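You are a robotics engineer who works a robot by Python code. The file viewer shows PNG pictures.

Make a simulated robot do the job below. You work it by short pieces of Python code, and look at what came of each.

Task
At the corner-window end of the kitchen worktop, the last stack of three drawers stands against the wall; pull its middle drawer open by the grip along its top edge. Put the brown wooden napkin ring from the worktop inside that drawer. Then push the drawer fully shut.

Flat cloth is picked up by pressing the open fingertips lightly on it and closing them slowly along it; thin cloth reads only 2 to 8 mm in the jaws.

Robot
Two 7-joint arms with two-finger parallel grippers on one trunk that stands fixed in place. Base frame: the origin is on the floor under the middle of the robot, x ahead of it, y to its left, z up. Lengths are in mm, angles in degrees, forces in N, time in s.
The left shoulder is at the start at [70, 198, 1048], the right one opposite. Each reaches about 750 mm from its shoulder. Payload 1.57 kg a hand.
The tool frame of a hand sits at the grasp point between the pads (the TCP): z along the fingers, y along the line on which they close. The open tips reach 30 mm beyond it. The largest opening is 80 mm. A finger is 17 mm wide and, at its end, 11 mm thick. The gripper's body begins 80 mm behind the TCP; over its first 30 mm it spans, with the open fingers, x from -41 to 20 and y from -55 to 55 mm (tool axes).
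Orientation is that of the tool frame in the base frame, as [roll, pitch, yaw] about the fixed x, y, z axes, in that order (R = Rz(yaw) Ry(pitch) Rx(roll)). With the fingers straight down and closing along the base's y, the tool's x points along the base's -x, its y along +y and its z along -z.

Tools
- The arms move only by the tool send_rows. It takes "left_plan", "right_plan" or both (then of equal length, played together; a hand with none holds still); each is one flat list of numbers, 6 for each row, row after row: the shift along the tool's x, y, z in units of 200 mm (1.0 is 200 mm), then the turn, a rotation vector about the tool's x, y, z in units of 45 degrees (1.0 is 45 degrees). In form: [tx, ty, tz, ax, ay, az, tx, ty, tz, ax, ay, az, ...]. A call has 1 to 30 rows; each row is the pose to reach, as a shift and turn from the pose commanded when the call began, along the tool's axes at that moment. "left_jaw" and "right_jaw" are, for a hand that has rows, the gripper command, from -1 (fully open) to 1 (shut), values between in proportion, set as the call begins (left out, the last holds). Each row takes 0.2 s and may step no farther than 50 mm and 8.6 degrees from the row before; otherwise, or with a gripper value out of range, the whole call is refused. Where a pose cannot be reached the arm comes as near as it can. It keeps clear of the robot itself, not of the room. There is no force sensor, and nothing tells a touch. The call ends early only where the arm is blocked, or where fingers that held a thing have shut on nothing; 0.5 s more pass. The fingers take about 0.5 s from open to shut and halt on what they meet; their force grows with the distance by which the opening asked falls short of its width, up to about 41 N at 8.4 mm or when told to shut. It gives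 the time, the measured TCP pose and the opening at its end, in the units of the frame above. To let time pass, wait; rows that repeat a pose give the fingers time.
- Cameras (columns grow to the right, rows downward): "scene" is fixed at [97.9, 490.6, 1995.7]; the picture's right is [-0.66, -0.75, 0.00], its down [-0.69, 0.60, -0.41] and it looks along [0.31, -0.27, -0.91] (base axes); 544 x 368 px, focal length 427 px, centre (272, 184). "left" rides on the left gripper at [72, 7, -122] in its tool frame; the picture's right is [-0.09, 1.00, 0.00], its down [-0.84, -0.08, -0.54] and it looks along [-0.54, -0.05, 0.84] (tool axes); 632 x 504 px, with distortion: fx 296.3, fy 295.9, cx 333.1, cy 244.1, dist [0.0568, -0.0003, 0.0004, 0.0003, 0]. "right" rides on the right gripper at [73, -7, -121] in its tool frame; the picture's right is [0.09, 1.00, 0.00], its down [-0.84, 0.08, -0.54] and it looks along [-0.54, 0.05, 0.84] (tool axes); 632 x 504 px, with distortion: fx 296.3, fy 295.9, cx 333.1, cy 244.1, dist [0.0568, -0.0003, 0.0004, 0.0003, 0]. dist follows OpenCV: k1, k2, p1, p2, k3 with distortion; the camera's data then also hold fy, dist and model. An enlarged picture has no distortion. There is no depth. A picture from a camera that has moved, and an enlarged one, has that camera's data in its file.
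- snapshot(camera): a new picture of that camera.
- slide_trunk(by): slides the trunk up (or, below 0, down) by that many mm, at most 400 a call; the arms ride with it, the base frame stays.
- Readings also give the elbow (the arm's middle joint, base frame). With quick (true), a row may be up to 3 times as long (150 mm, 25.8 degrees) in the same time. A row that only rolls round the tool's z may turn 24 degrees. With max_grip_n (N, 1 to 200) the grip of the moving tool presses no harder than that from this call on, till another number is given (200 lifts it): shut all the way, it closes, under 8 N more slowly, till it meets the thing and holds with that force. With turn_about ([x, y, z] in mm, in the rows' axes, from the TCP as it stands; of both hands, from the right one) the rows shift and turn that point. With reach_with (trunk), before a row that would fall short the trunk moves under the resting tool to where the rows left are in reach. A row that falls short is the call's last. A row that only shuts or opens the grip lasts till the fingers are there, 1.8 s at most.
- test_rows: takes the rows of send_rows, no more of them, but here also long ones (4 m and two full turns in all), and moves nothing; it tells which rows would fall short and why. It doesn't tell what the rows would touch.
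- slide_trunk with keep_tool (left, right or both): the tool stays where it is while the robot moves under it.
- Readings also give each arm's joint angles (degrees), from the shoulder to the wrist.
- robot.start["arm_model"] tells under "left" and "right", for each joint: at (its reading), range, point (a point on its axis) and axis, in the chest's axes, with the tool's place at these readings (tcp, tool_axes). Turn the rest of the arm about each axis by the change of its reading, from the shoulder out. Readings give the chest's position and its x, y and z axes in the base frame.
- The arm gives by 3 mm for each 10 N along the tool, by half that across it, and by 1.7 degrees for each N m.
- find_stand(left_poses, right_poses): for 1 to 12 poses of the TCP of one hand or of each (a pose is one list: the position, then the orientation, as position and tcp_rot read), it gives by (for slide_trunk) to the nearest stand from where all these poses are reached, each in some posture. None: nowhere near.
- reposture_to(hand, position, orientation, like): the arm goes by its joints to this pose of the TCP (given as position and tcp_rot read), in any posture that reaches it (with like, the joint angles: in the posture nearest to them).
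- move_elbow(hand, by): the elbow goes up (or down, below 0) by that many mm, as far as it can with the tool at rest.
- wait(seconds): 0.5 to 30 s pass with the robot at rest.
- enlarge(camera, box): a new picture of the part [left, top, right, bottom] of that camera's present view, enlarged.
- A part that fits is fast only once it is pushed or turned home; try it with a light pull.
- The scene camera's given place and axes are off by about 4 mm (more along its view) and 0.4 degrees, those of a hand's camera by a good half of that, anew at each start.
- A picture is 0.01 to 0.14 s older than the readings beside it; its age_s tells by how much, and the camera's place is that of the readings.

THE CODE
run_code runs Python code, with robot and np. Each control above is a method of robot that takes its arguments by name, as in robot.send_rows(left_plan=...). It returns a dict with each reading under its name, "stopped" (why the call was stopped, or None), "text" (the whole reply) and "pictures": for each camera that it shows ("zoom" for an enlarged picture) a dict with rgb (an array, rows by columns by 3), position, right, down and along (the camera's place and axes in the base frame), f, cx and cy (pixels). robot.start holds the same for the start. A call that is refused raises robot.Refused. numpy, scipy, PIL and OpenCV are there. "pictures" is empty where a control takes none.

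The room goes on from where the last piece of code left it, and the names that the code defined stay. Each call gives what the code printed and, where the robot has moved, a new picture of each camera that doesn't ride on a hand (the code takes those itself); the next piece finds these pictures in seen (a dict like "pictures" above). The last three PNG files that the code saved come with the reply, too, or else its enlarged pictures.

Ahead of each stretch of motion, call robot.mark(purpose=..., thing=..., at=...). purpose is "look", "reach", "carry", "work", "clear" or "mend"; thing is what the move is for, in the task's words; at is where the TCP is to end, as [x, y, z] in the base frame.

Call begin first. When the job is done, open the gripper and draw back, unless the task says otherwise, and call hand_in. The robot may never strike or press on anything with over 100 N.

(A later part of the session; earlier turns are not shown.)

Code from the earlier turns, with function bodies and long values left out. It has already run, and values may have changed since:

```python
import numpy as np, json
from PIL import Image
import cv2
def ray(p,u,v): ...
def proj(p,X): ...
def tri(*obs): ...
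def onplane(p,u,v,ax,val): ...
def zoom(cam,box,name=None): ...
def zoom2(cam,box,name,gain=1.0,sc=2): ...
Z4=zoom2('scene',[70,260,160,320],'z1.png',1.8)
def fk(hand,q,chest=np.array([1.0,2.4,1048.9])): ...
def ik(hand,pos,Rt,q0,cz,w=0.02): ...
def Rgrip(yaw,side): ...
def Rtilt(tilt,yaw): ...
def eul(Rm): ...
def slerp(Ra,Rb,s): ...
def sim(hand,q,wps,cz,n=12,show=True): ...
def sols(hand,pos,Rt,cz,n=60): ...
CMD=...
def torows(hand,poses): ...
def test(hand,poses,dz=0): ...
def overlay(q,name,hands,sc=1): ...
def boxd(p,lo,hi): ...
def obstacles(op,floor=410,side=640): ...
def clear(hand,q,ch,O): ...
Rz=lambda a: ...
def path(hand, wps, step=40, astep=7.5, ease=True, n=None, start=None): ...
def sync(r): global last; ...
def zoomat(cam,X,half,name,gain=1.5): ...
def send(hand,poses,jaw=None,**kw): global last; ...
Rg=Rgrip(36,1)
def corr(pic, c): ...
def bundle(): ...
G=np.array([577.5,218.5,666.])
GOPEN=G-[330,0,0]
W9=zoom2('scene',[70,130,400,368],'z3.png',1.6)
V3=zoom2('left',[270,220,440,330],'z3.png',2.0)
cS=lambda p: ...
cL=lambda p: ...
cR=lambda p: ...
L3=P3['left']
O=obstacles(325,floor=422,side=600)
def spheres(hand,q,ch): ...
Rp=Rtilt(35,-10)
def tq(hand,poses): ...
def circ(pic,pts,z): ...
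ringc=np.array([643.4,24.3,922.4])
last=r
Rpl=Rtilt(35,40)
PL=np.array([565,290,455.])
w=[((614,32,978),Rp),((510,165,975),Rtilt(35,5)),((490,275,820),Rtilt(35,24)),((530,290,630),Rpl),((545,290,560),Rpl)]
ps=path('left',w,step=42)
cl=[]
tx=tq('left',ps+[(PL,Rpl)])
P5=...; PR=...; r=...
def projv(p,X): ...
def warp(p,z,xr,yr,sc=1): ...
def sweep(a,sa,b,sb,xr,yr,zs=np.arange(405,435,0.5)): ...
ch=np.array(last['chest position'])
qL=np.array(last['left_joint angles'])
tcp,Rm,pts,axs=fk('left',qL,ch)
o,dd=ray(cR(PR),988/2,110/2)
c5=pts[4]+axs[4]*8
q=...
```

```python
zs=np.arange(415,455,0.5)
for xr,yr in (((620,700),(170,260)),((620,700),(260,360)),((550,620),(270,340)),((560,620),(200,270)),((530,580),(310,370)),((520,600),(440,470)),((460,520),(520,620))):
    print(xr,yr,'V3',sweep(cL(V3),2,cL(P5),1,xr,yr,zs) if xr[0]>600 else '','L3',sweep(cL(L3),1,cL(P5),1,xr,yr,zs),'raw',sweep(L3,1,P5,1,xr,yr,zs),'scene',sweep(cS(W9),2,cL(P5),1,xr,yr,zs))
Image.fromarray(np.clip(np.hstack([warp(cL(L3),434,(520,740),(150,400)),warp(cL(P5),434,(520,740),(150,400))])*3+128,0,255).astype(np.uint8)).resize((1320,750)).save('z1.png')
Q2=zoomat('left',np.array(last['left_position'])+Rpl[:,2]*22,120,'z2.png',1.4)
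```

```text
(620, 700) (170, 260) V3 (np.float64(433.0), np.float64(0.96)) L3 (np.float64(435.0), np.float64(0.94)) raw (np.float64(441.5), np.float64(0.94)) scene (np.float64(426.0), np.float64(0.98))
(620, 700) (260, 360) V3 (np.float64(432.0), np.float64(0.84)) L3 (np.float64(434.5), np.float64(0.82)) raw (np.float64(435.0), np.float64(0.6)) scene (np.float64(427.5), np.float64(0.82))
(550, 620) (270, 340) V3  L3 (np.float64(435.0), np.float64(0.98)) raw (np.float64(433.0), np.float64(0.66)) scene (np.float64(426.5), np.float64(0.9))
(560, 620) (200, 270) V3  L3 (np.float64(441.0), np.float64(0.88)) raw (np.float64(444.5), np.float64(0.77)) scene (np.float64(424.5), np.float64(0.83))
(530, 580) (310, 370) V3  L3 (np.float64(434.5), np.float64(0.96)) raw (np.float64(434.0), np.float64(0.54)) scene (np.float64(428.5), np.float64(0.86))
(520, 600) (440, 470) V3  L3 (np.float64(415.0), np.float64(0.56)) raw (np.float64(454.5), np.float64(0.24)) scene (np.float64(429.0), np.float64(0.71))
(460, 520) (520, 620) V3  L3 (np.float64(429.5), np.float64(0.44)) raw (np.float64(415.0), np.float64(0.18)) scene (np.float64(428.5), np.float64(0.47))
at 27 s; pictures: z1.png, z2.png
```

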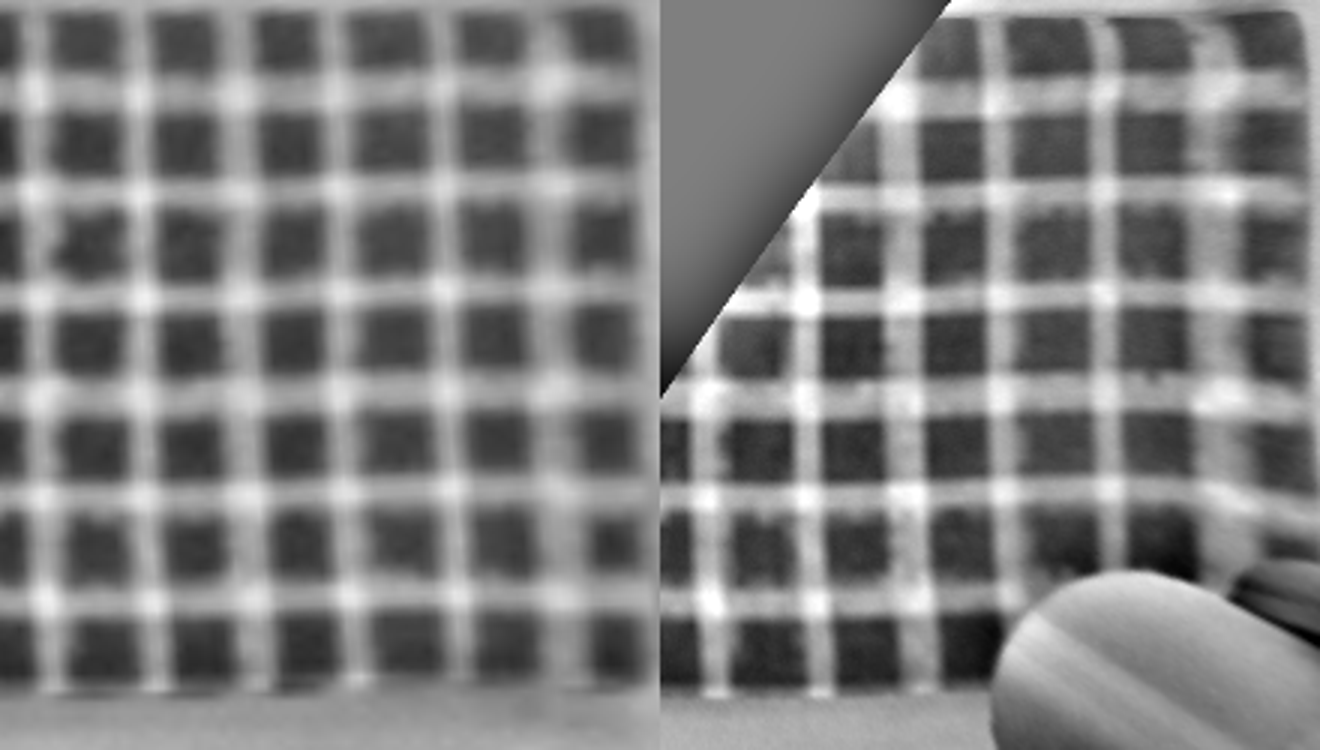

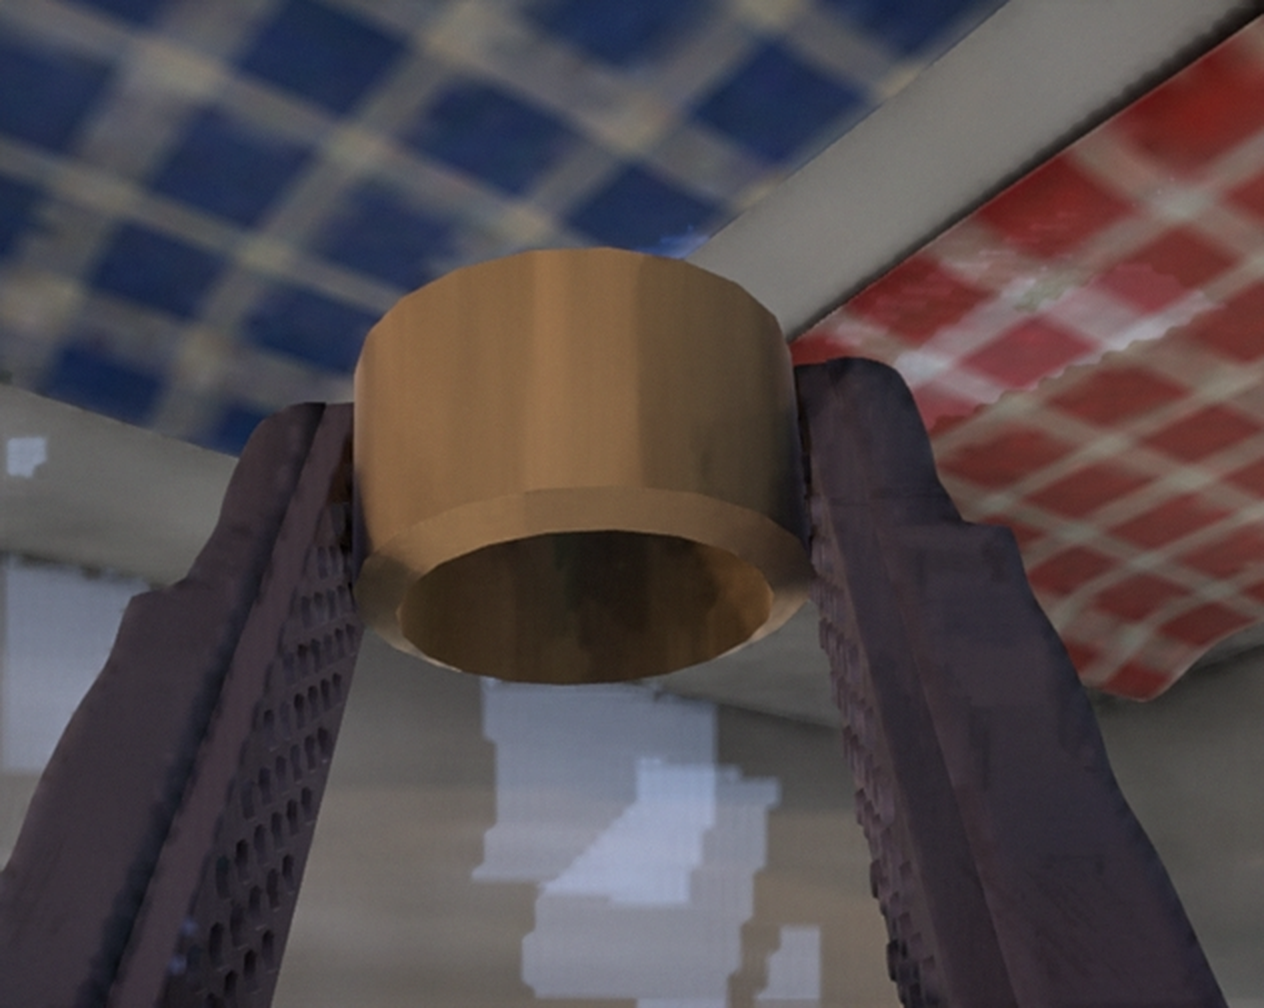

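```python
PL=np.array([556,285,463.])
robot.mark(purpose='carry',thing='brown wooden napkin ring, into the middle drawer',at=PL.tolist())
r=send('left',path('left',[((556,285,475),Rpl)],step=28))
P6=robot.snapshot(camera='left')['pictures']['left']
Image.fromarray(np.clip(P6['rgb']*1.5,0,255).astype(np.uint8)).resize((1264,1008),Image.LANCZOS).save('left.png')
Q3=zoomat('left',np.array(last['left_position'])+Rpl[:,2]*22,120,'z2.png',1.6)
for xr,yr in (((600,660),(200,260)),((565,610),(225,265)),((535,570),(262,280)),((505,545),(300,350)),((480,540),(340,378))):
    print(xr,yr,sweep(cL(P6),1,cL(P5),1,xr,yr,zs),sweep(cL(P6),1,cL(L3),1,xr,yr,zs),sweep(cL(P6),1,cS(W9),2,xr,yr,zs))
PR=robot.snapshot(camera='right')['pictures']['right']
Image.fromarray(np.clip(PR['rgb']*1.5,0,255).astype(np.uint8)).save('right.png')
```

```text
t: 28.8
left_position: [554.6, 284.6, 473.5]
left_tcp_rot: [180.0, 35.1, -140.0]
left_gripper_width: 43.0
left_joint angles: [64.0, 40.0, -91.8, 66.3, -141.1, 58.0, -91.5]
left_elbow: [258.0, 337.6, 804.2]
right_position: [247.8, 218.4, 665.6]
right_tcp_rot: [89.9, 0.1, 126.0]
right_gripper_width: 12.7
right_joint angles: [47.1, -8.5, -129.1, 96.3, -47.9, -92.2, -162.1]
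right_elbow: [235.8, -139.9, 720.9]
left joints allow a turn about the tool's z of: [90.0, -280.0]
trunk travel left (down, up): [-472.0, 468.0]
chest position: [1.5, 0.7, 897.0]
chest axes: [[1.0, 0.0, -0.0023], [0.0, 1.0, -0.0015], [0.0023, 0.0015, 1.0]]
(600, 660) (200, 260) (np.float64(426.5), np.float64(0.92)) (np.float64(429.5), np.float64(0.77)) (np.float64(426.0), np.float64(0.83))
(565, 610) (225, 265) (np.float64(426.0), np.float64(0.92)) (np.float64(430.0), np.float64(0.82)) (np.float64(425.0), np.float64(0.78))
(535, 570) (262, 280) (np.float64(431.0), np.float64(0.85)) (np.float64(431.5), np.float64(0.88)) (np.float64(421.0), np.float64(0.62))
(505, 545) (300, 350) (np.float64(429.0), np.float64(0.84)) (np.float64(432.0), np.float64(0.94)) (np.float64(428.0), np.float64(0.63))
(480, 540) (340, 378) (np.float64(430.0), np.float64(0.94)) (np.float64(432.0), np.float64(0.97)) (np.float64(430.0), np.float64(0.71))
at 29 s; pictures: scene, left.png, z2.png, right.png
```

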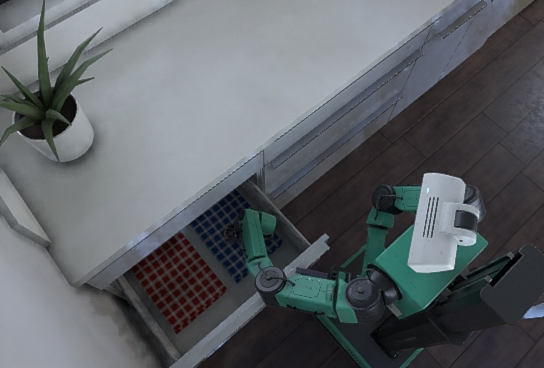

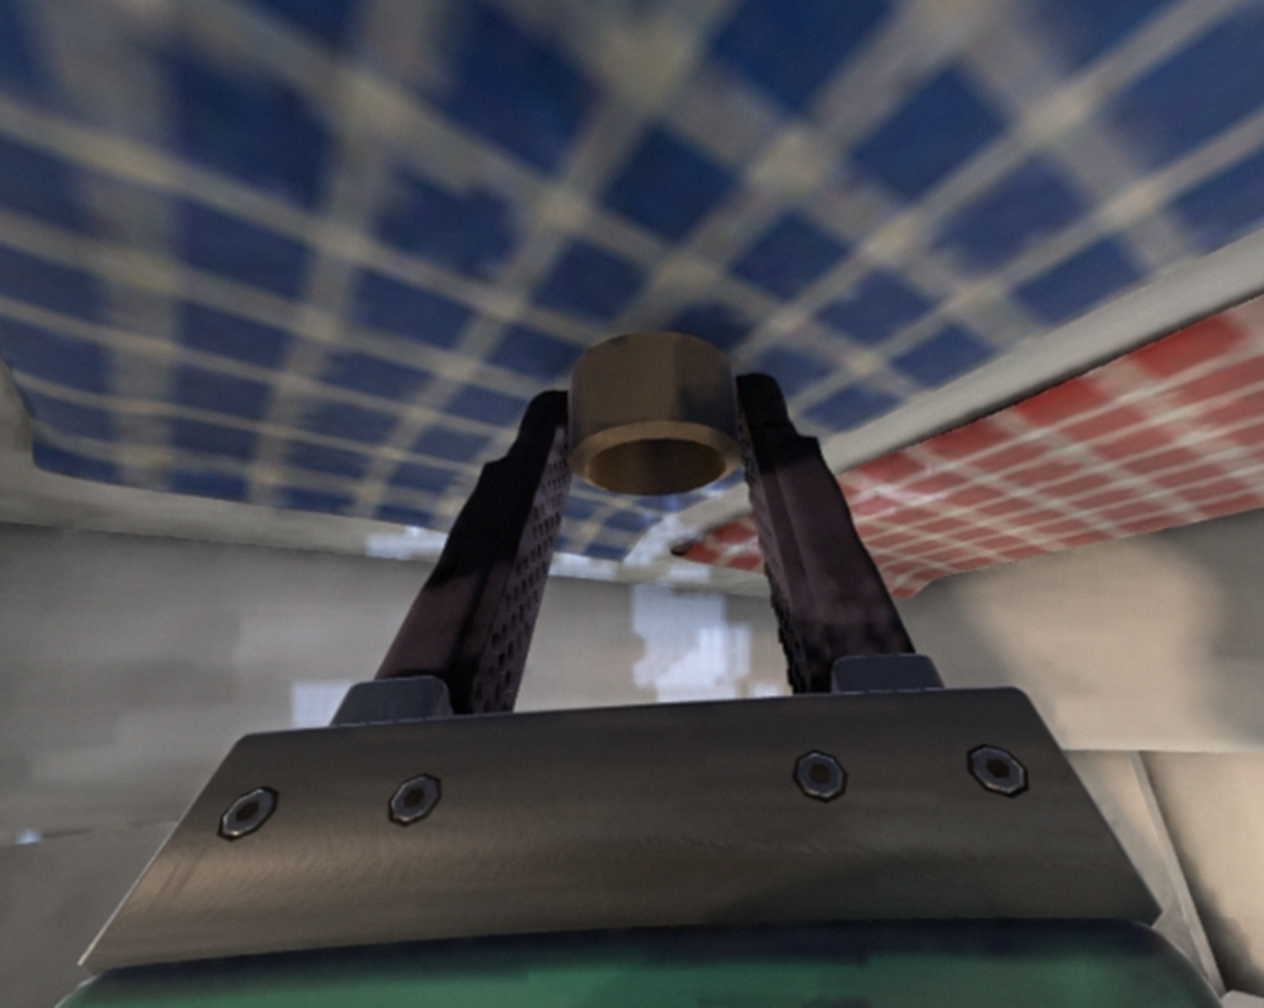

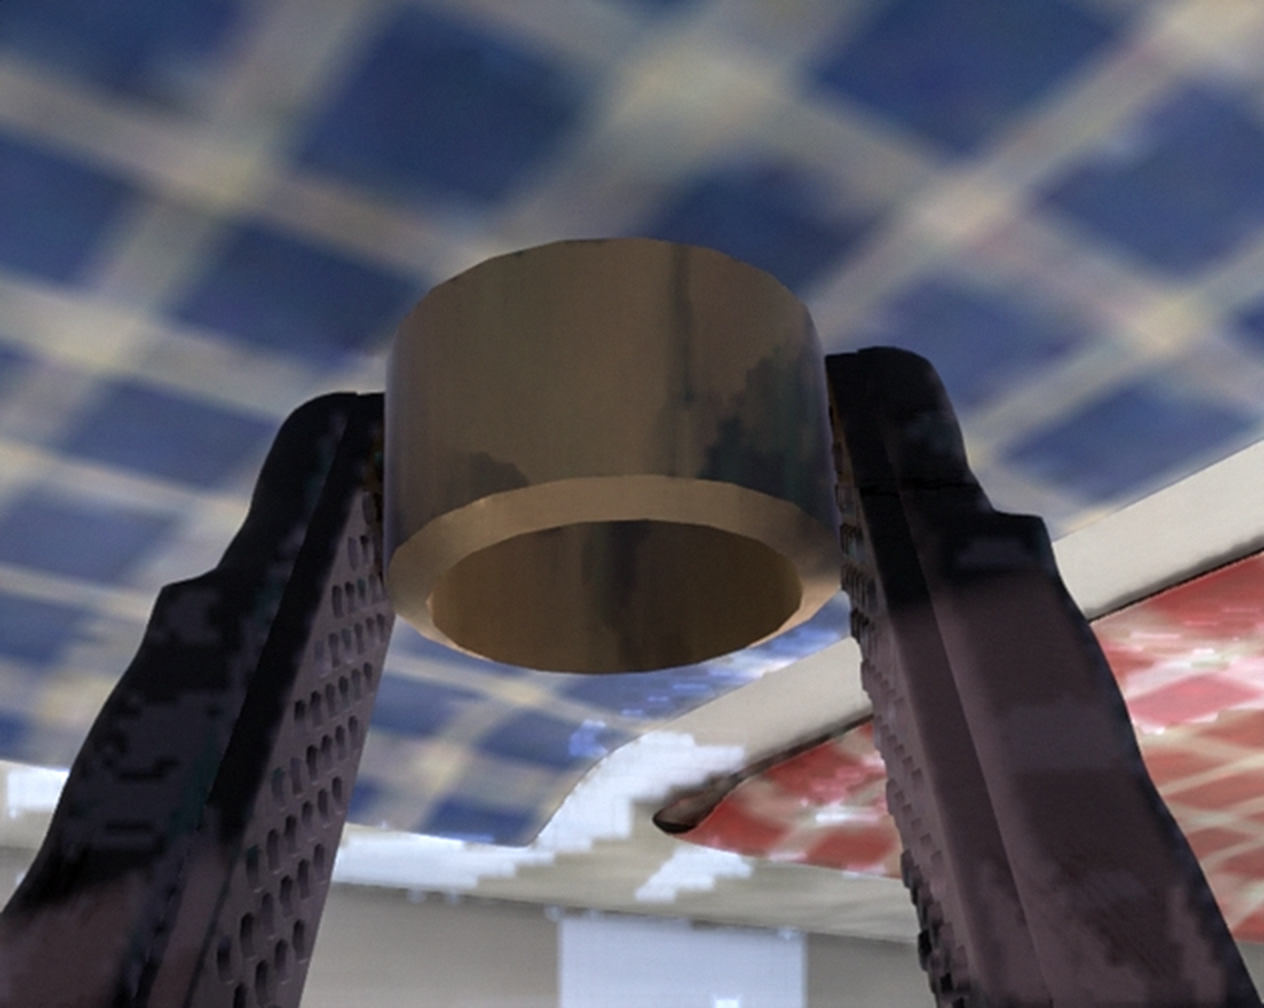

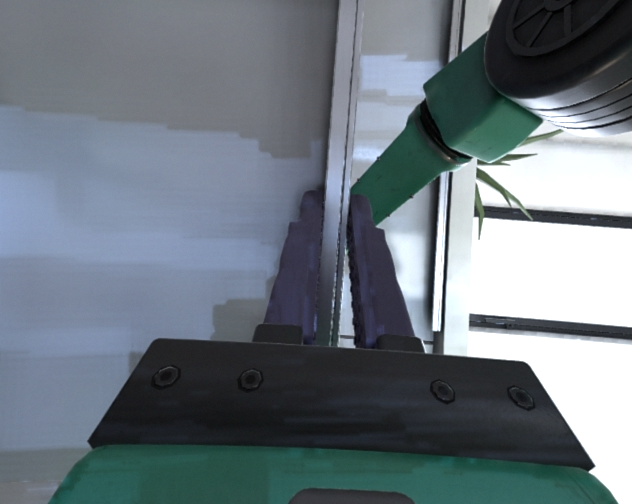

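```python
p=CMD['left'][0].copy()
robot.mark(purpose='carry',thing='brown wooden napkin ring, into the middle drawer',at=[555,285,461])
r=send('left',[(p-[0,0,8],Rpl),(p-[0,0,12.5],Rpl)])
P7=robot.snapshot(camera='left')['pictures']['left']
Q4=zoomat('left',np.array(last['left_position'])+Rpl[:,2]*22,120,'z2.png',1.6)
for xr,yr in (((600,660),(200,260)),((565,610),(225,265)),((505,545),(300,350)),((480,540),(340,378))):
    print(xr,yr,sweep(cL(P7),1,cL(P5),1,xr,yr,zs),sweep(cL(P7),1,cL(P6),1,xr,yr,zs))
print(sweep(cL(P7),1,cL(P6),1,(505,548),(235,285),zs),sweep(cL(P7),1,cL(L3),1,(505,548),(235,285),zs))
```

```text
t: 29.6
left_position: [555.2, 284.7, 460.8]
left_tcp_rot: [179.9, 35.1, -140.0]
left_gripper_width: 43.0
left_joint angles: [62.7, 38.2, -91.9, 62.9, -141.5, 56.1, -91.6]
left_elbow: [260.5, 329.6, 801.3]
right_position: [247.8, 218.4, 665.6]
right_tcp_rot: [89.9, 0.1, 126.0]
right_gripper_width: 12.7
right_joint angles: [47.1, -8.6, -129.1, 96.3, -47.9, -92.2, -162.2]
right_elbow: [235.8, -139.9, 720.9]
left joints allow a turn about the tool's z of: [90.0, -280.0]
trunk travel left (down, up): [-472.0, 468.0]
chest position: [1.6, 0.6, 897.0]
chest axes: [[1.0, 0.0, -0.0023], [0.0, 1.0, -0.0015], [0.0023, 0.0015, 1.0]]
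(600, 660) (200, 260) (np.float64(428.0), np.float64(0.95)) (np.float64(432.5), np.float64(0.99))
(565, 610) (225, 265) (np.float64(427.5), np.float64(0.95)) (np.float64(433.0), np.float64(0.99))
(505, 545) (300, 350) (np.float64(428.5), np.float64(0.82)) (np.float64(426.5), np.float64(0.98))
(480, 540) (340, 378) (np.float64(430.0), np.float64(0.97)) (np.float64(431.0), np.float64(0.99))
(np.float64(426.0), np.float64(0.97)) (np.float64(433.0), np.float64(0.87))
at 30 s; pictures: scene, z2.png
```

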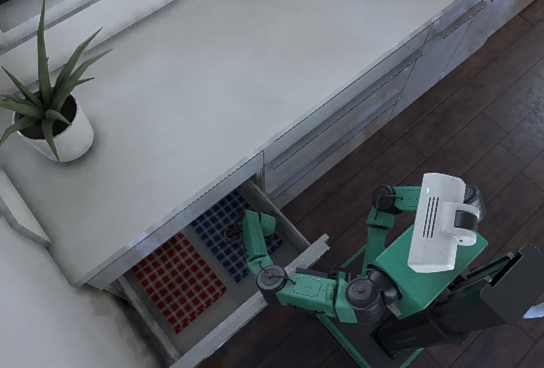

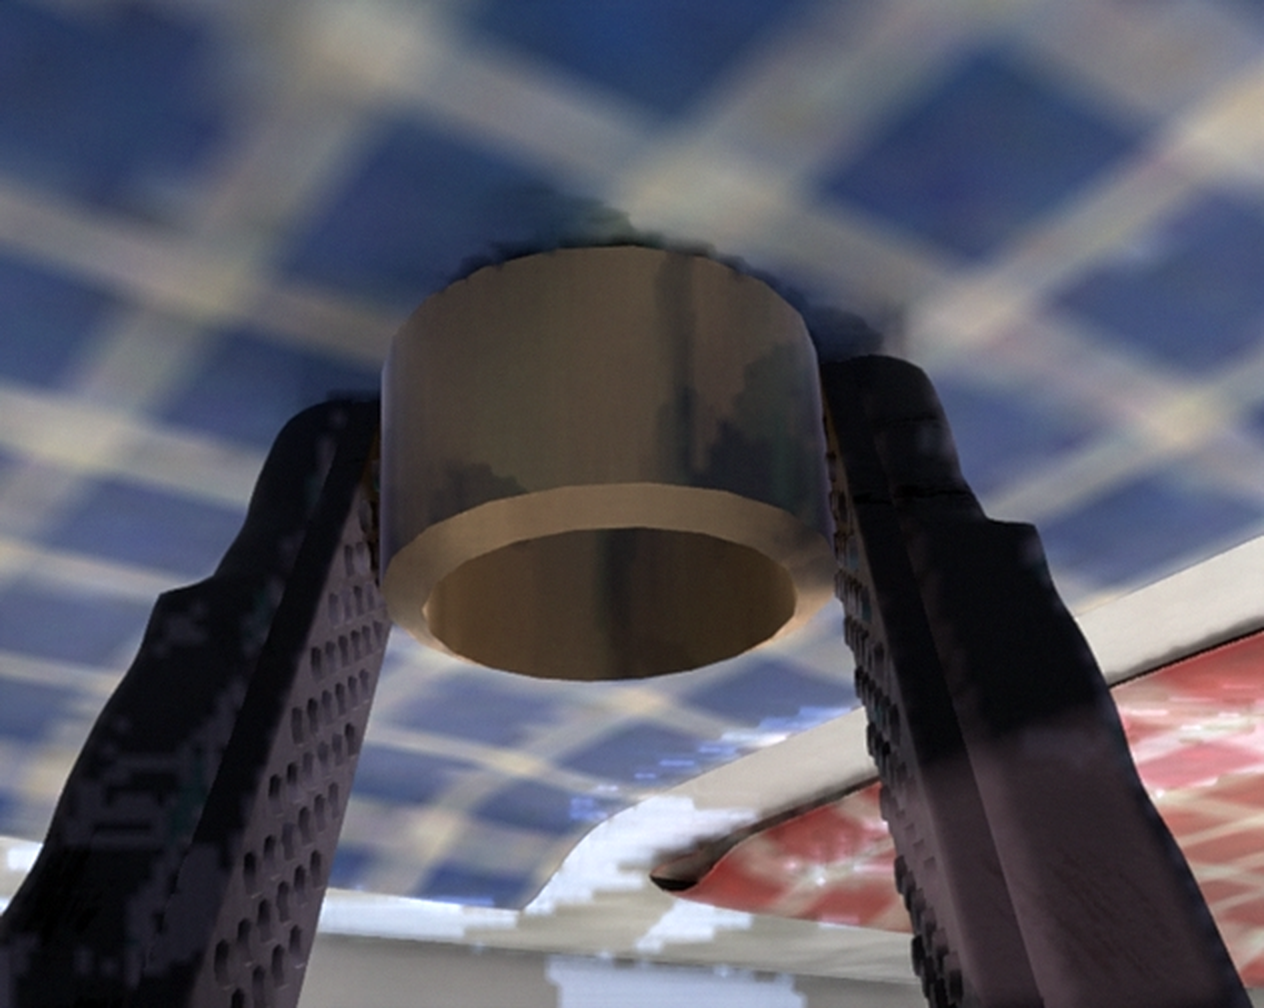

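```python
OUT=np.array([420,310,830.])
robot.mark(purpose='clear',thing='brown wooden napkin ring',at=OUT.tolist())
r=send('left',[CMD['left']],jaw=-1.0)
Q5=zoomat('left',np.array(last['left_position'])+Rpl[:,2]*22,120,'z2.png',1.6)
ch=np.array(last['chest position']);qL=np.array(last['left_joint angles']);FZ=(22,-20)
w=[((540,280,530),Rpl),((495,290,680),Rtilt(35,32)),(OUT,Rtilt(33,15))]
outp=path('left',w,step=42);q=qL
for x in outp:
    q,e=ik('left',x[0],x[1],q,ch[2]);print(x[0].round(0),q.round(0),round(e,1),clear('left',q,ch,O))
print('lowest',min(p[2]-r_ for p,r_,n in spheres('left',q,ch)))
print(tq('left',outp))
```

```text
t: 30.4
left_position: [555.8, 284.4, 462.2]
left_tcp_rot: [180.0, 35.0, -140.0]
left_gripper_width: 79.6
left_joint angles: [62.8, 38.3, -91.8, 63.0, -141.3, 56.2, -91.7]
left_elbow: [260.5, 329.6, 801.3]
right_position: [247.8, 218.3, 665.6]
right_tcp_rot: [89.9, 0.0, 126.0]
right_gripper_width: 12.6
right_joint angles: [47.1, -8.5, -129.1, 96.3, -47.9, -92.2, -162.1]
right_elbow: [235.8, -139.9, 720.9]
left joints allow a turn about the tool's z of: [90.0, -280.0]
trunk travel left (down, up): [-472.0, 468.0]
chest position: [1.5, 0.6, 897.0]
chest axes: [[1.0, 0.0, -0.0023], [0.0, 1.0, -0.0015], [0.0023, 0.0015, 1.0]]
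[553. 284. 477.] [  64.   40.  -92.   66. -141.   58.  -92.] 0.0 (26, 'finger', 'floor')
[546. 281. 507.] [  67.   44.  -91.   74. -140.   63.  -91.] 0.0 (55, 'cam', 'sideR')
[537. 280. 544.] [  70.   49.  -91.   83. -138.   68.  -92.] 0.0 (54, 'cam', 'sideR')
[527. 281. 581.] [  74.   54.  -90.   91. -136.   72.  -94.] 0.0 (63, 'body', 'top')
[517. 283. 617.] [  77.   59.  -88.   98. -133.   75.  -97.] 0.0 (73, 'finger', 'top')
[505. 287. 653.] [  81.   65.  -86.  104. -129.   78. -101.] 0.0 (67, 'finger', 'top')
[492. 291. 688.] [  84.   70.  -84.  109. -125.   80. -107.] 0.0 (69, 'finger', 'top')
[476. 295. 723.] [  87.   75.  -81.  114. -120.   81. -113.] 0.0 (86, 'finger', 'top')
[460. 300. 757.] [  90.   81.  -78.  117. -114.   83. -120.] 0.0 (105, 'finger', 'top')
[442. 305. 790.] [  94.   85.  -75.  119. -108.   86. -128.] 0.0 (126, 'finger', 'top')
[427. 308. 817.] [  96.   88.  -73.  119. -102.   88. -134.] 0.0 (129, 'finger', 'worktop')
[420. 310. 830.] [  98.   89.  -71.  119. -100.   89. -137.] 0.0 (132, 'finger', 'worktop')
lowest 800.5487746621982
every row is in reach
at 30 s; pictures: scene, z2.png
```

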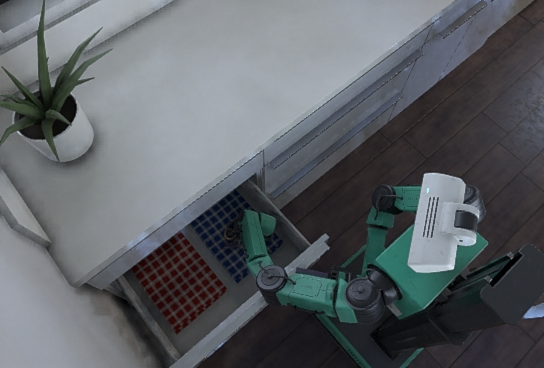

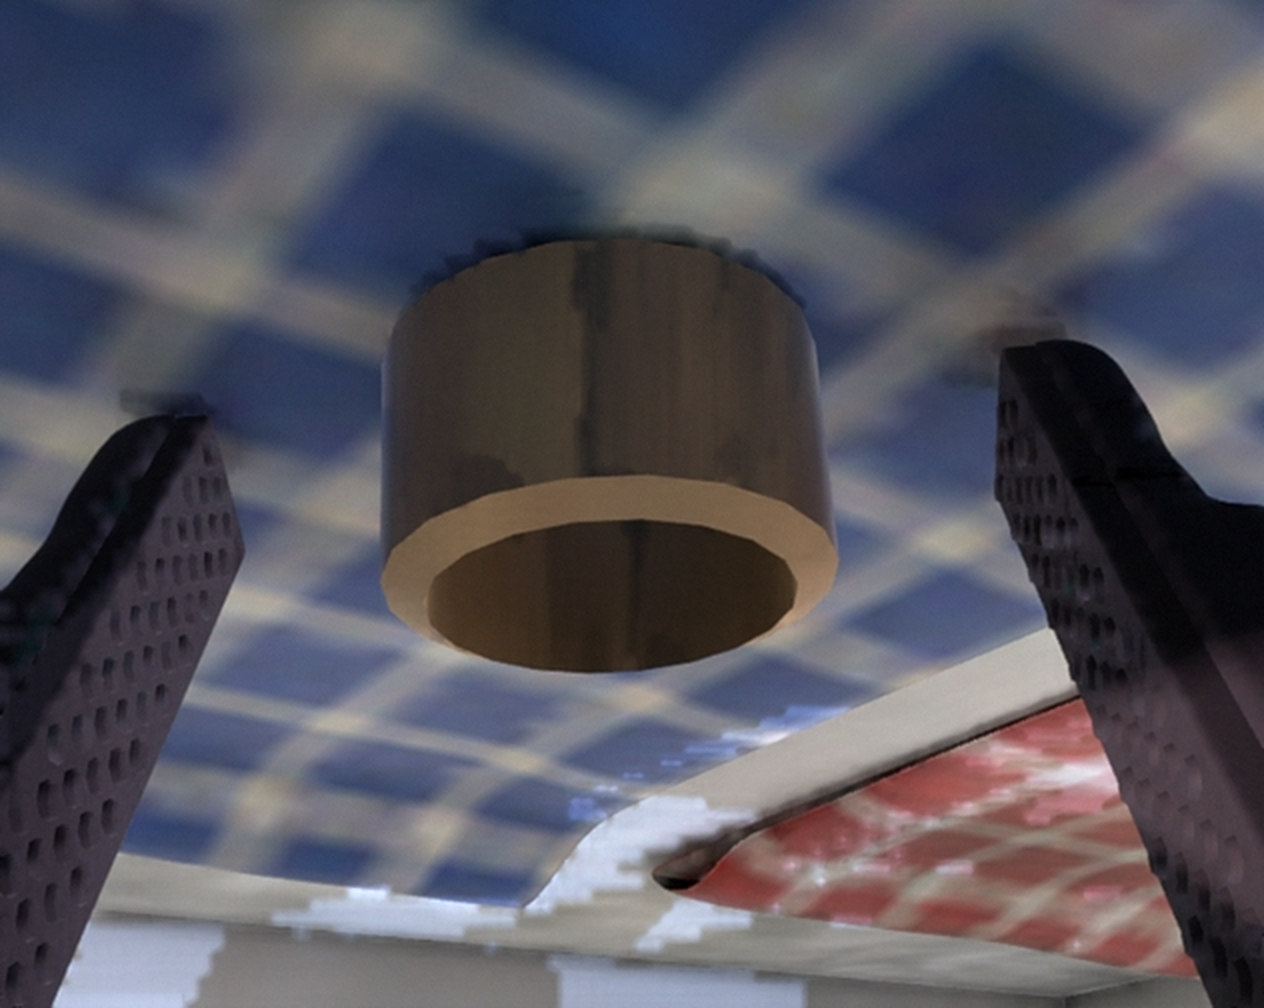

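```python
OUT=np.array([440,315,815.])
w=[((540,280,530),Rpl),((495,292,680),Rtilt(35,33)),(OUT,Rtilt(33,22))]
outp=path('left',w,step=42);tx=tq('left',outp);print(tx)
if 'every row' in tx:
    robot.mark(purpose='clear',thing='brown wooden napkin ring',at=OUT.tolist())
    r=send('left',outp)
    Q6=zoom2('scene',[110,160,330,350],'z1.png',1.6)
    P8=robot.snapshot(camera='left')['pictures']['left']
    Image.fromarray(np.clip(P8['rgb']*1.3,0,255).astype(np.uint8)).resize((1264,1008),Image.LANCZOS).save('left.png')
    W10=zoomat('right',np.array(r['right_position'])+[18,11,-1],110,'z2.png',1.6)
    print(CMD['right'][0]);print(tq('right',[(G+[2,0,0],Rg),(G-Rg[:,2]*110,Rg)]))
```

```text
every row is in reach
t: 33.1
left_position: [440.2, 313.7, 814.8]
left_tcp_rot: [-179.9, 33.2, -158.1]
left_gripper_width: 79.6
left_joint angles: [94.8, 84.5, -71.2, 116.6, -105.5, 90.6, -129.1]
left_elbow: [116.7, 444.5, 909.9]
right_position: [247.8, 218.3, 665.6]
right_tcp_rot: [90.0, 0.2, 126.2]
right_gripper_width: 12.6
right_joint angles: [47.2, -8.4, -129.1, 96.4, -47.9, -92.0, -162.1]
right_elbow: [235.7, -140.5, 719.5]
left joints allow a turn about the tool's z of: [40.0, -300.0]
trunk travel left (down, up): [-472.0, 468.0]
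chest position: [0.6, 2.2, 897.1]
chest axes: [[1.0, 0.0, -0.0017], [0.0, 1.0, -0.0018], [0.0017, 0.0018, 1.0]]
[247.5 218.5 666. ]
every row is in reach
at 33 s; pictures: scene, z1.png, left.png, z2.png
```

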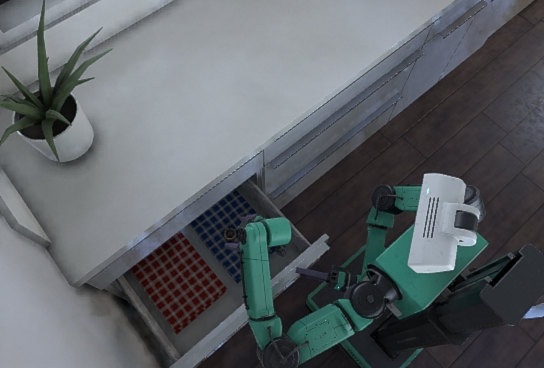

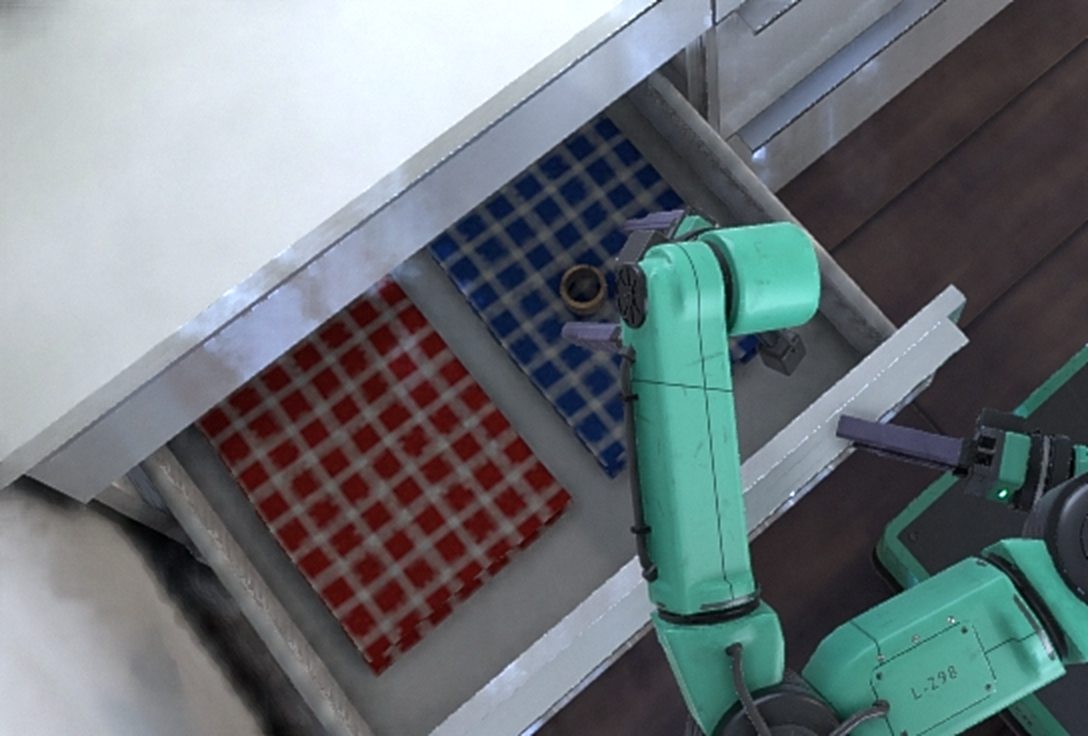

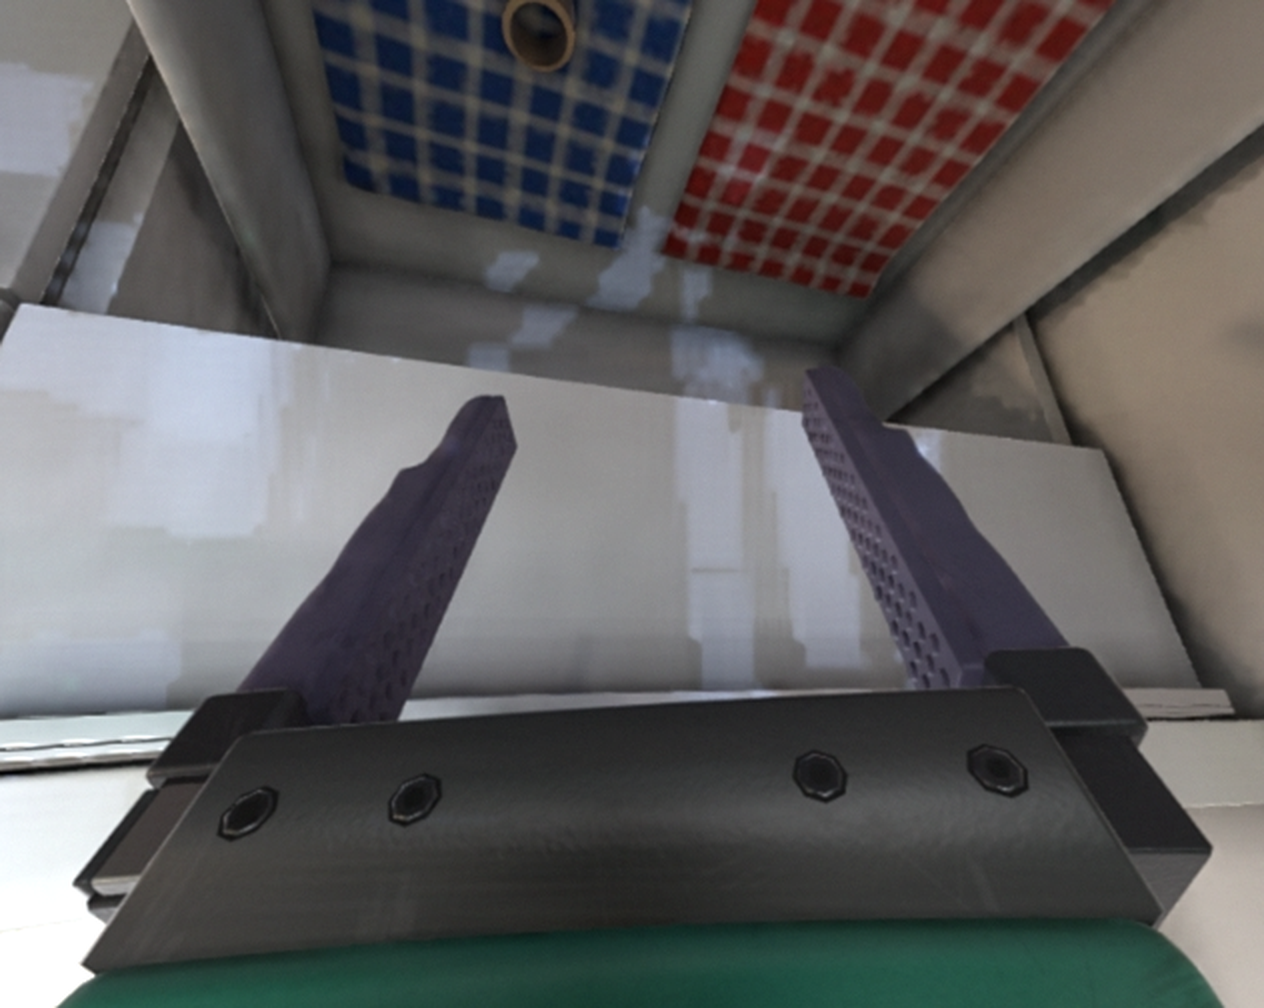

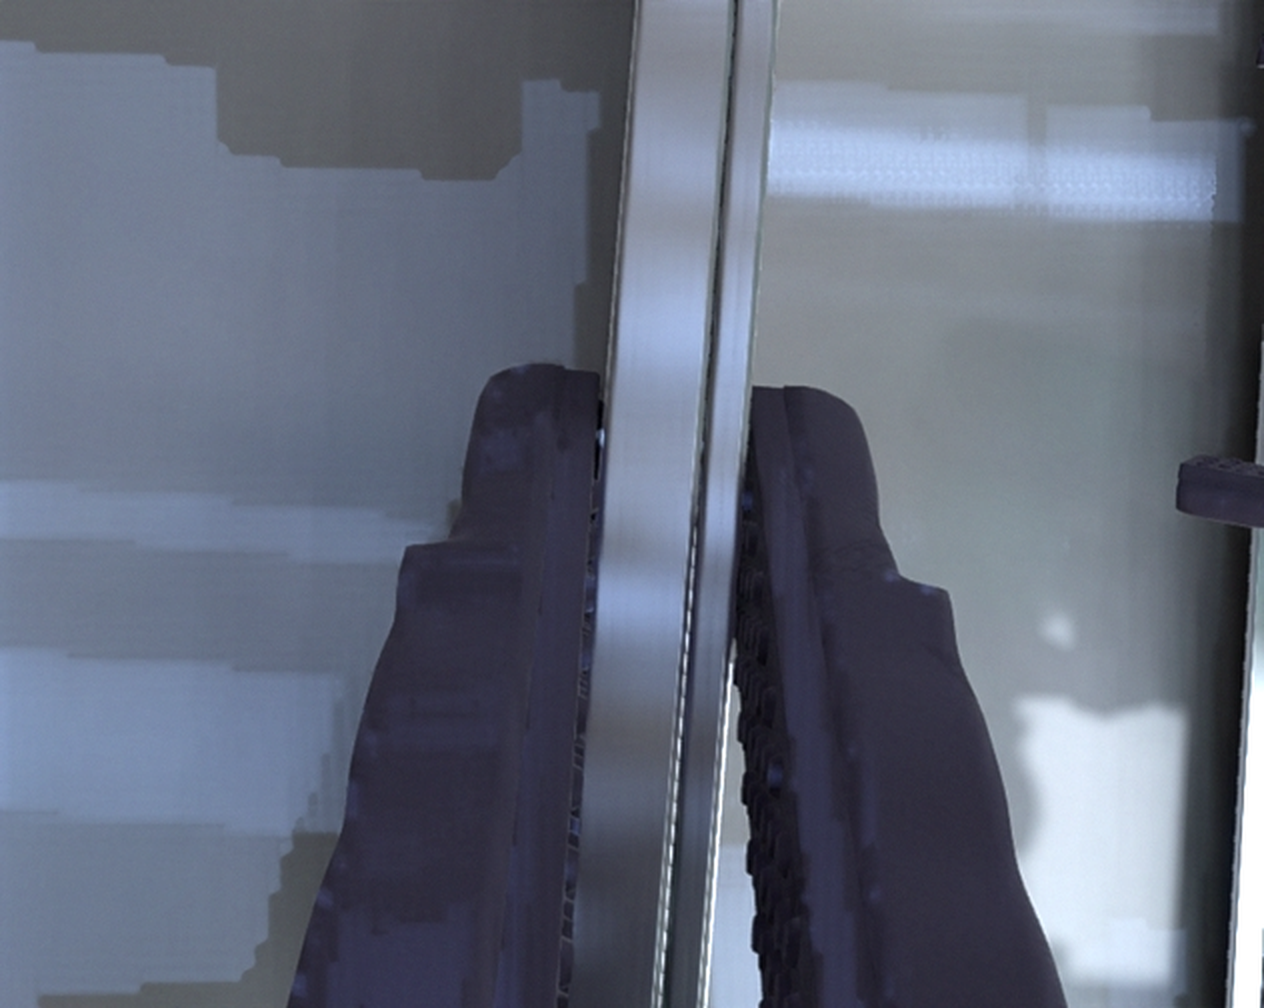

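```python
d2=np.cumsum([5,11,17,23,27,28,28,28,28,28,27,24,20,15,10,6,4,2.5]);print(d2[-1])
push=[(GOPEN+[x,0,0],Rg) for x in d2]
robot.mark(purpose='work',thing='middle drawer, push fully shut',at=push[-1][0].tolist())
r=send('right',push)
E1=zoomat('left',[598,100,668],45,'z1.png',1.5)
E2=zoomat('left',[598,700,668],35,'z2.png',1.5)
E3=zoom2('scene',[70,260,160,320],'z3.png',1.8)
```

```text
331.5
t: 36.8
left_position: [440.4, 313.3, 815.0]
left_tcp_rot: [-179.9, 33.0, -158.0]
left_gripper_width: 79.6
left_joint angles: [94.8, 84.7, -71.1, 116.9, -105.5, 90.6, -128.9]
left_elbow: [116.2, 444.5, 912.4]
right_position: [577.2, 218.1, 665.5]
right_tcp_rot: [90.1, 0.2, 126.2]
right_gripper_width: 12.7
right_joint angles: [67.9, -8.4, -119.2, 45.9, -50.9, -40.2, -121.1]
right_elbow: [289.7, -135.8, 790.7]
right joints allow a turn about the tool's z of: [300.0, -60.0]
trunk travel left (down, up): [-472.0, 468.0]
chest position: [3.4, 0.9, 896.6]
chest axes: [[1.0, 0.0, -0.003], [0.0, 1.0, -0.0011], [0.003, 0.0011, 1.0]]
at 37 s; pictures: scene, z1.png, z2.png, z3.png
```

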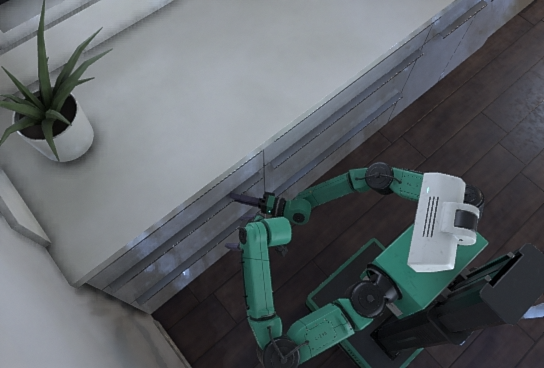

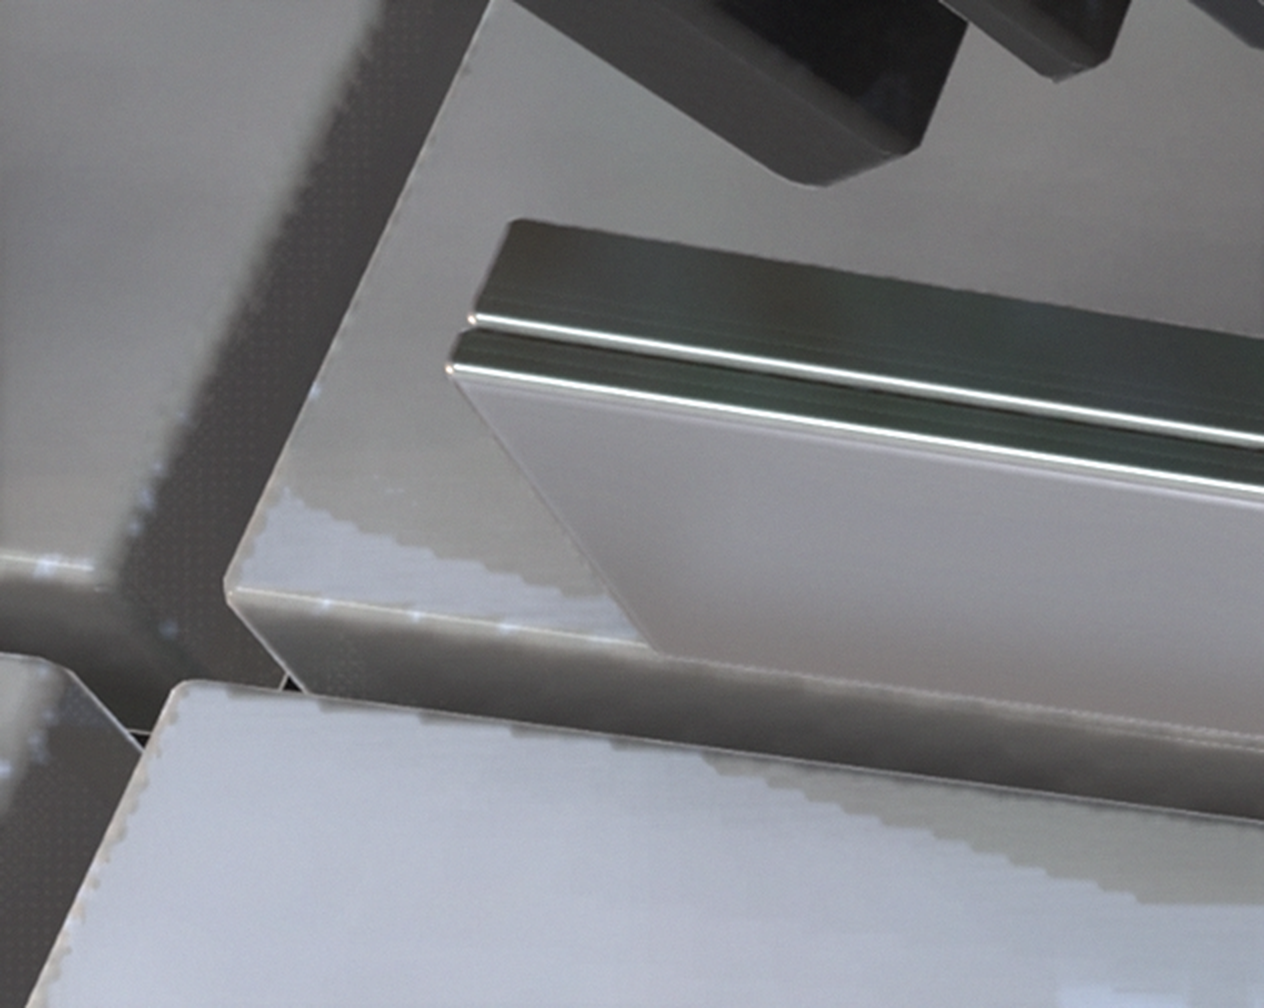

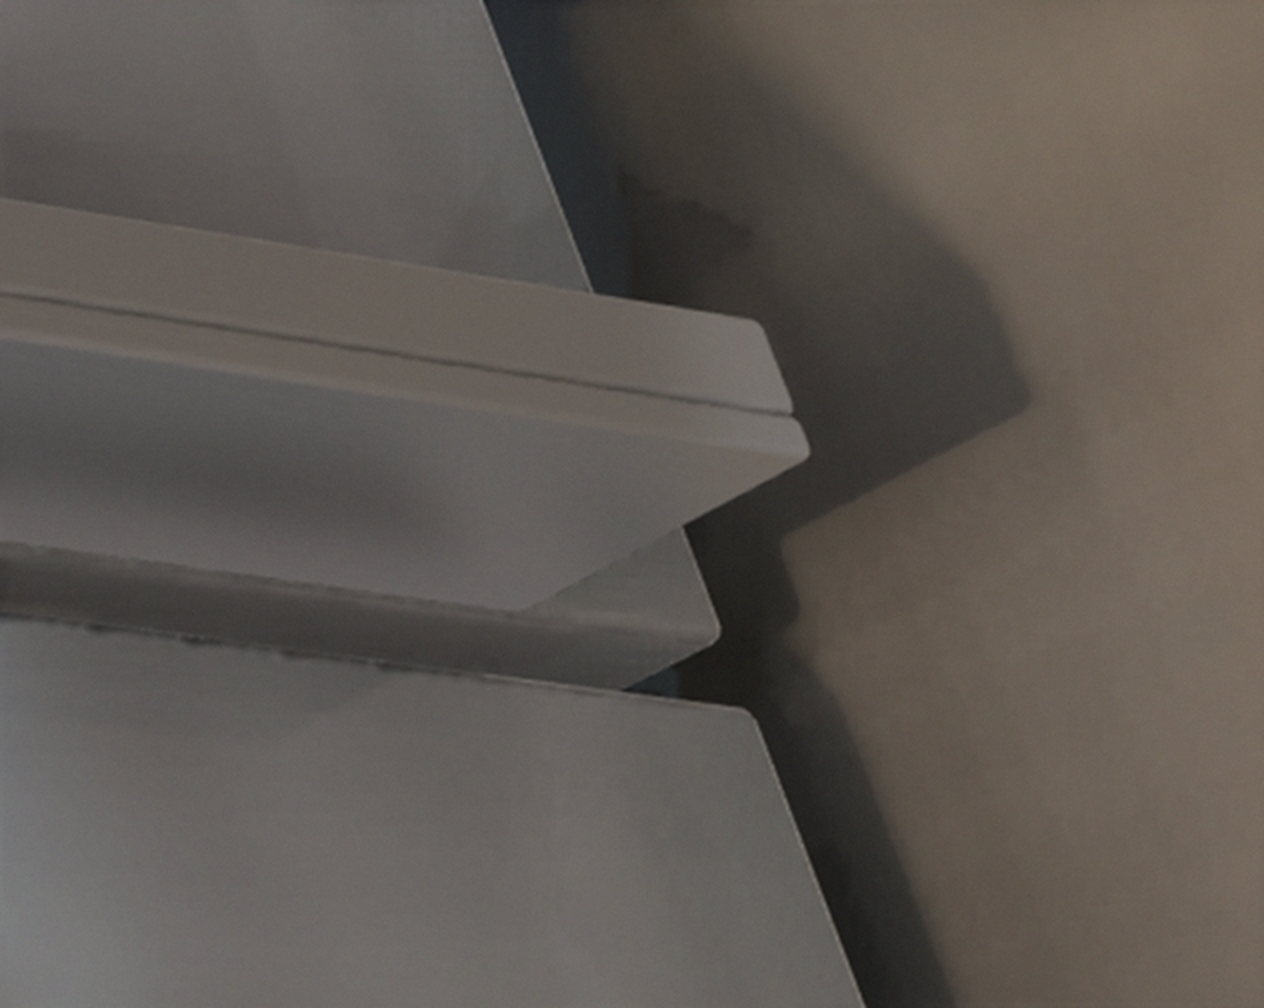

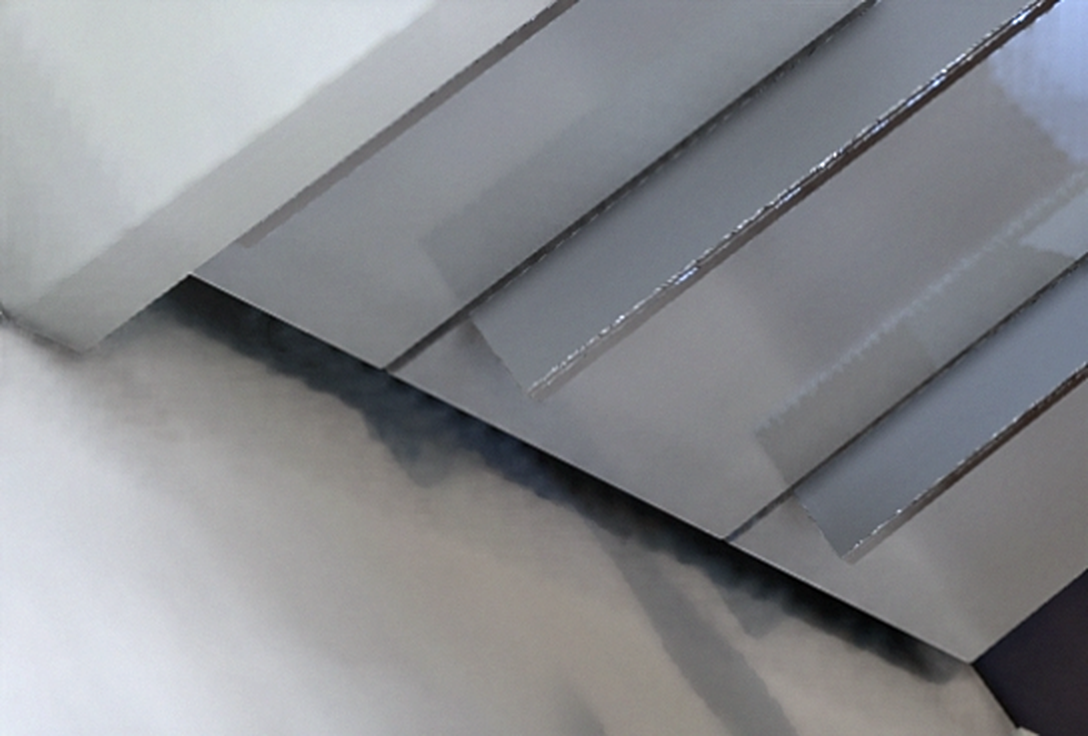

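```python
END=G-Rg[:,2]*140
back=path('right',[(END,Rg)],step=35);tx=tq('right',back);print(tx)
robot.mark(purpose='clear',thing='grip of the middle drawer',at=END.round(1).tolist())
r=send('right',[CMD['right']],jaw=-1.0)
if r['right_gripper_width']>35 and 'every row' in tx:
    r=send('right',back)
F1=zoomat('left',[598,100,668],45,'z1.png',1.5)
F3=zoom2('scene',[70,260,160,320],'z3.png',1.8)
F2=zoom2('scene',[240,140,300,185],'z2.png',1.6)
g=lambda q,b:cv2.cvtColor(q['rgb'],cv2.COLOR_RGB2GRAY)[b[1]:b[3],b[0]:b[2]].astype(np.float32)
b=(225,150,305,215);print('shift px of grip end vs start',cv2.phaseCorrelate(g(Z4,b),g(F3,b),cv2.createHanningWindow((80,65),cv2.CV_32F)),'mm/px',1430/(Z4['f']/2))
```

```text
every row is in reach
t: 37.8
left_position: [440.6, 313.5, 814.6]
left_tcp_rot: [-179.9, 33.0, -158.1]
left_gripper_width: 79.6
left_joint angles: [94.8, 84.6, -71.2, 116.8, -105.6, 90.6, -128.9]
left_elbow: [119.1, 446.4, 910.8]
right_position: [579.0, 218.0, 667.0]
right_tcp_rot: [89.8, 0.0, 126.2]
right_gripper_width: 79.6
right_joint angles: [67.9, -8.8, -119.3, 44.9, -51.1, -39.9, -120.4]
right_elbow: [291.7, -134.5, 794.7]
right joints allow a turn about the tool's z of: [300.0, -60.0]
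trunk travel left (down, up): [-472.0, 468.0]
chest position: [3.0, 1.4, 896.7]
chest axes: [[1.0, 0.0001, -0.0024], [-0.0001, 1.0, -0.0016], [0.0024, 0.0016, 1.0]]
t: 40.2
left_position: [440.5, 313.5, 814.8]
left_tcp_rot: [-179.9, 33.0, -158.1]
left_gripper_width: 79.6
left_joint angles: [94.7, 84.7, -71.2, 116.8, -105.6, 90.4, -129.0]
left_elbow: [118.4, 446.8, 914.0]
right_position: [466.8, 137.7, 666.9]
right_tcp_rot: [89.8, 0.0, 126.2]
right_gripper_width: 79.6
right_joint angles: [68.1, 16.4, -121.5, 92.0, -49.7, -61.2, -139.9]
right_elbow: [289.1, -244.8, 792.3]
right joints allow a turn about the tool's z of: [340.0, -50.0]
trunk travel left (down, up): [-472.0, 468.0]
chest position: [1.9, 0.4, 897.4]
chest axes: [[1.0, 0.0, -0.0022], [0.0, 1.0, -0.0011], [0.0022, 0.0011, 1.0]]
shift px of grip end vs start ((0.16055421835904582, 0.04865537687665977), 0.8622137367725372) mm/px 0.5538556876718695
at 40 s; pictures: scene, z1.png, z3.png, z2.png
```

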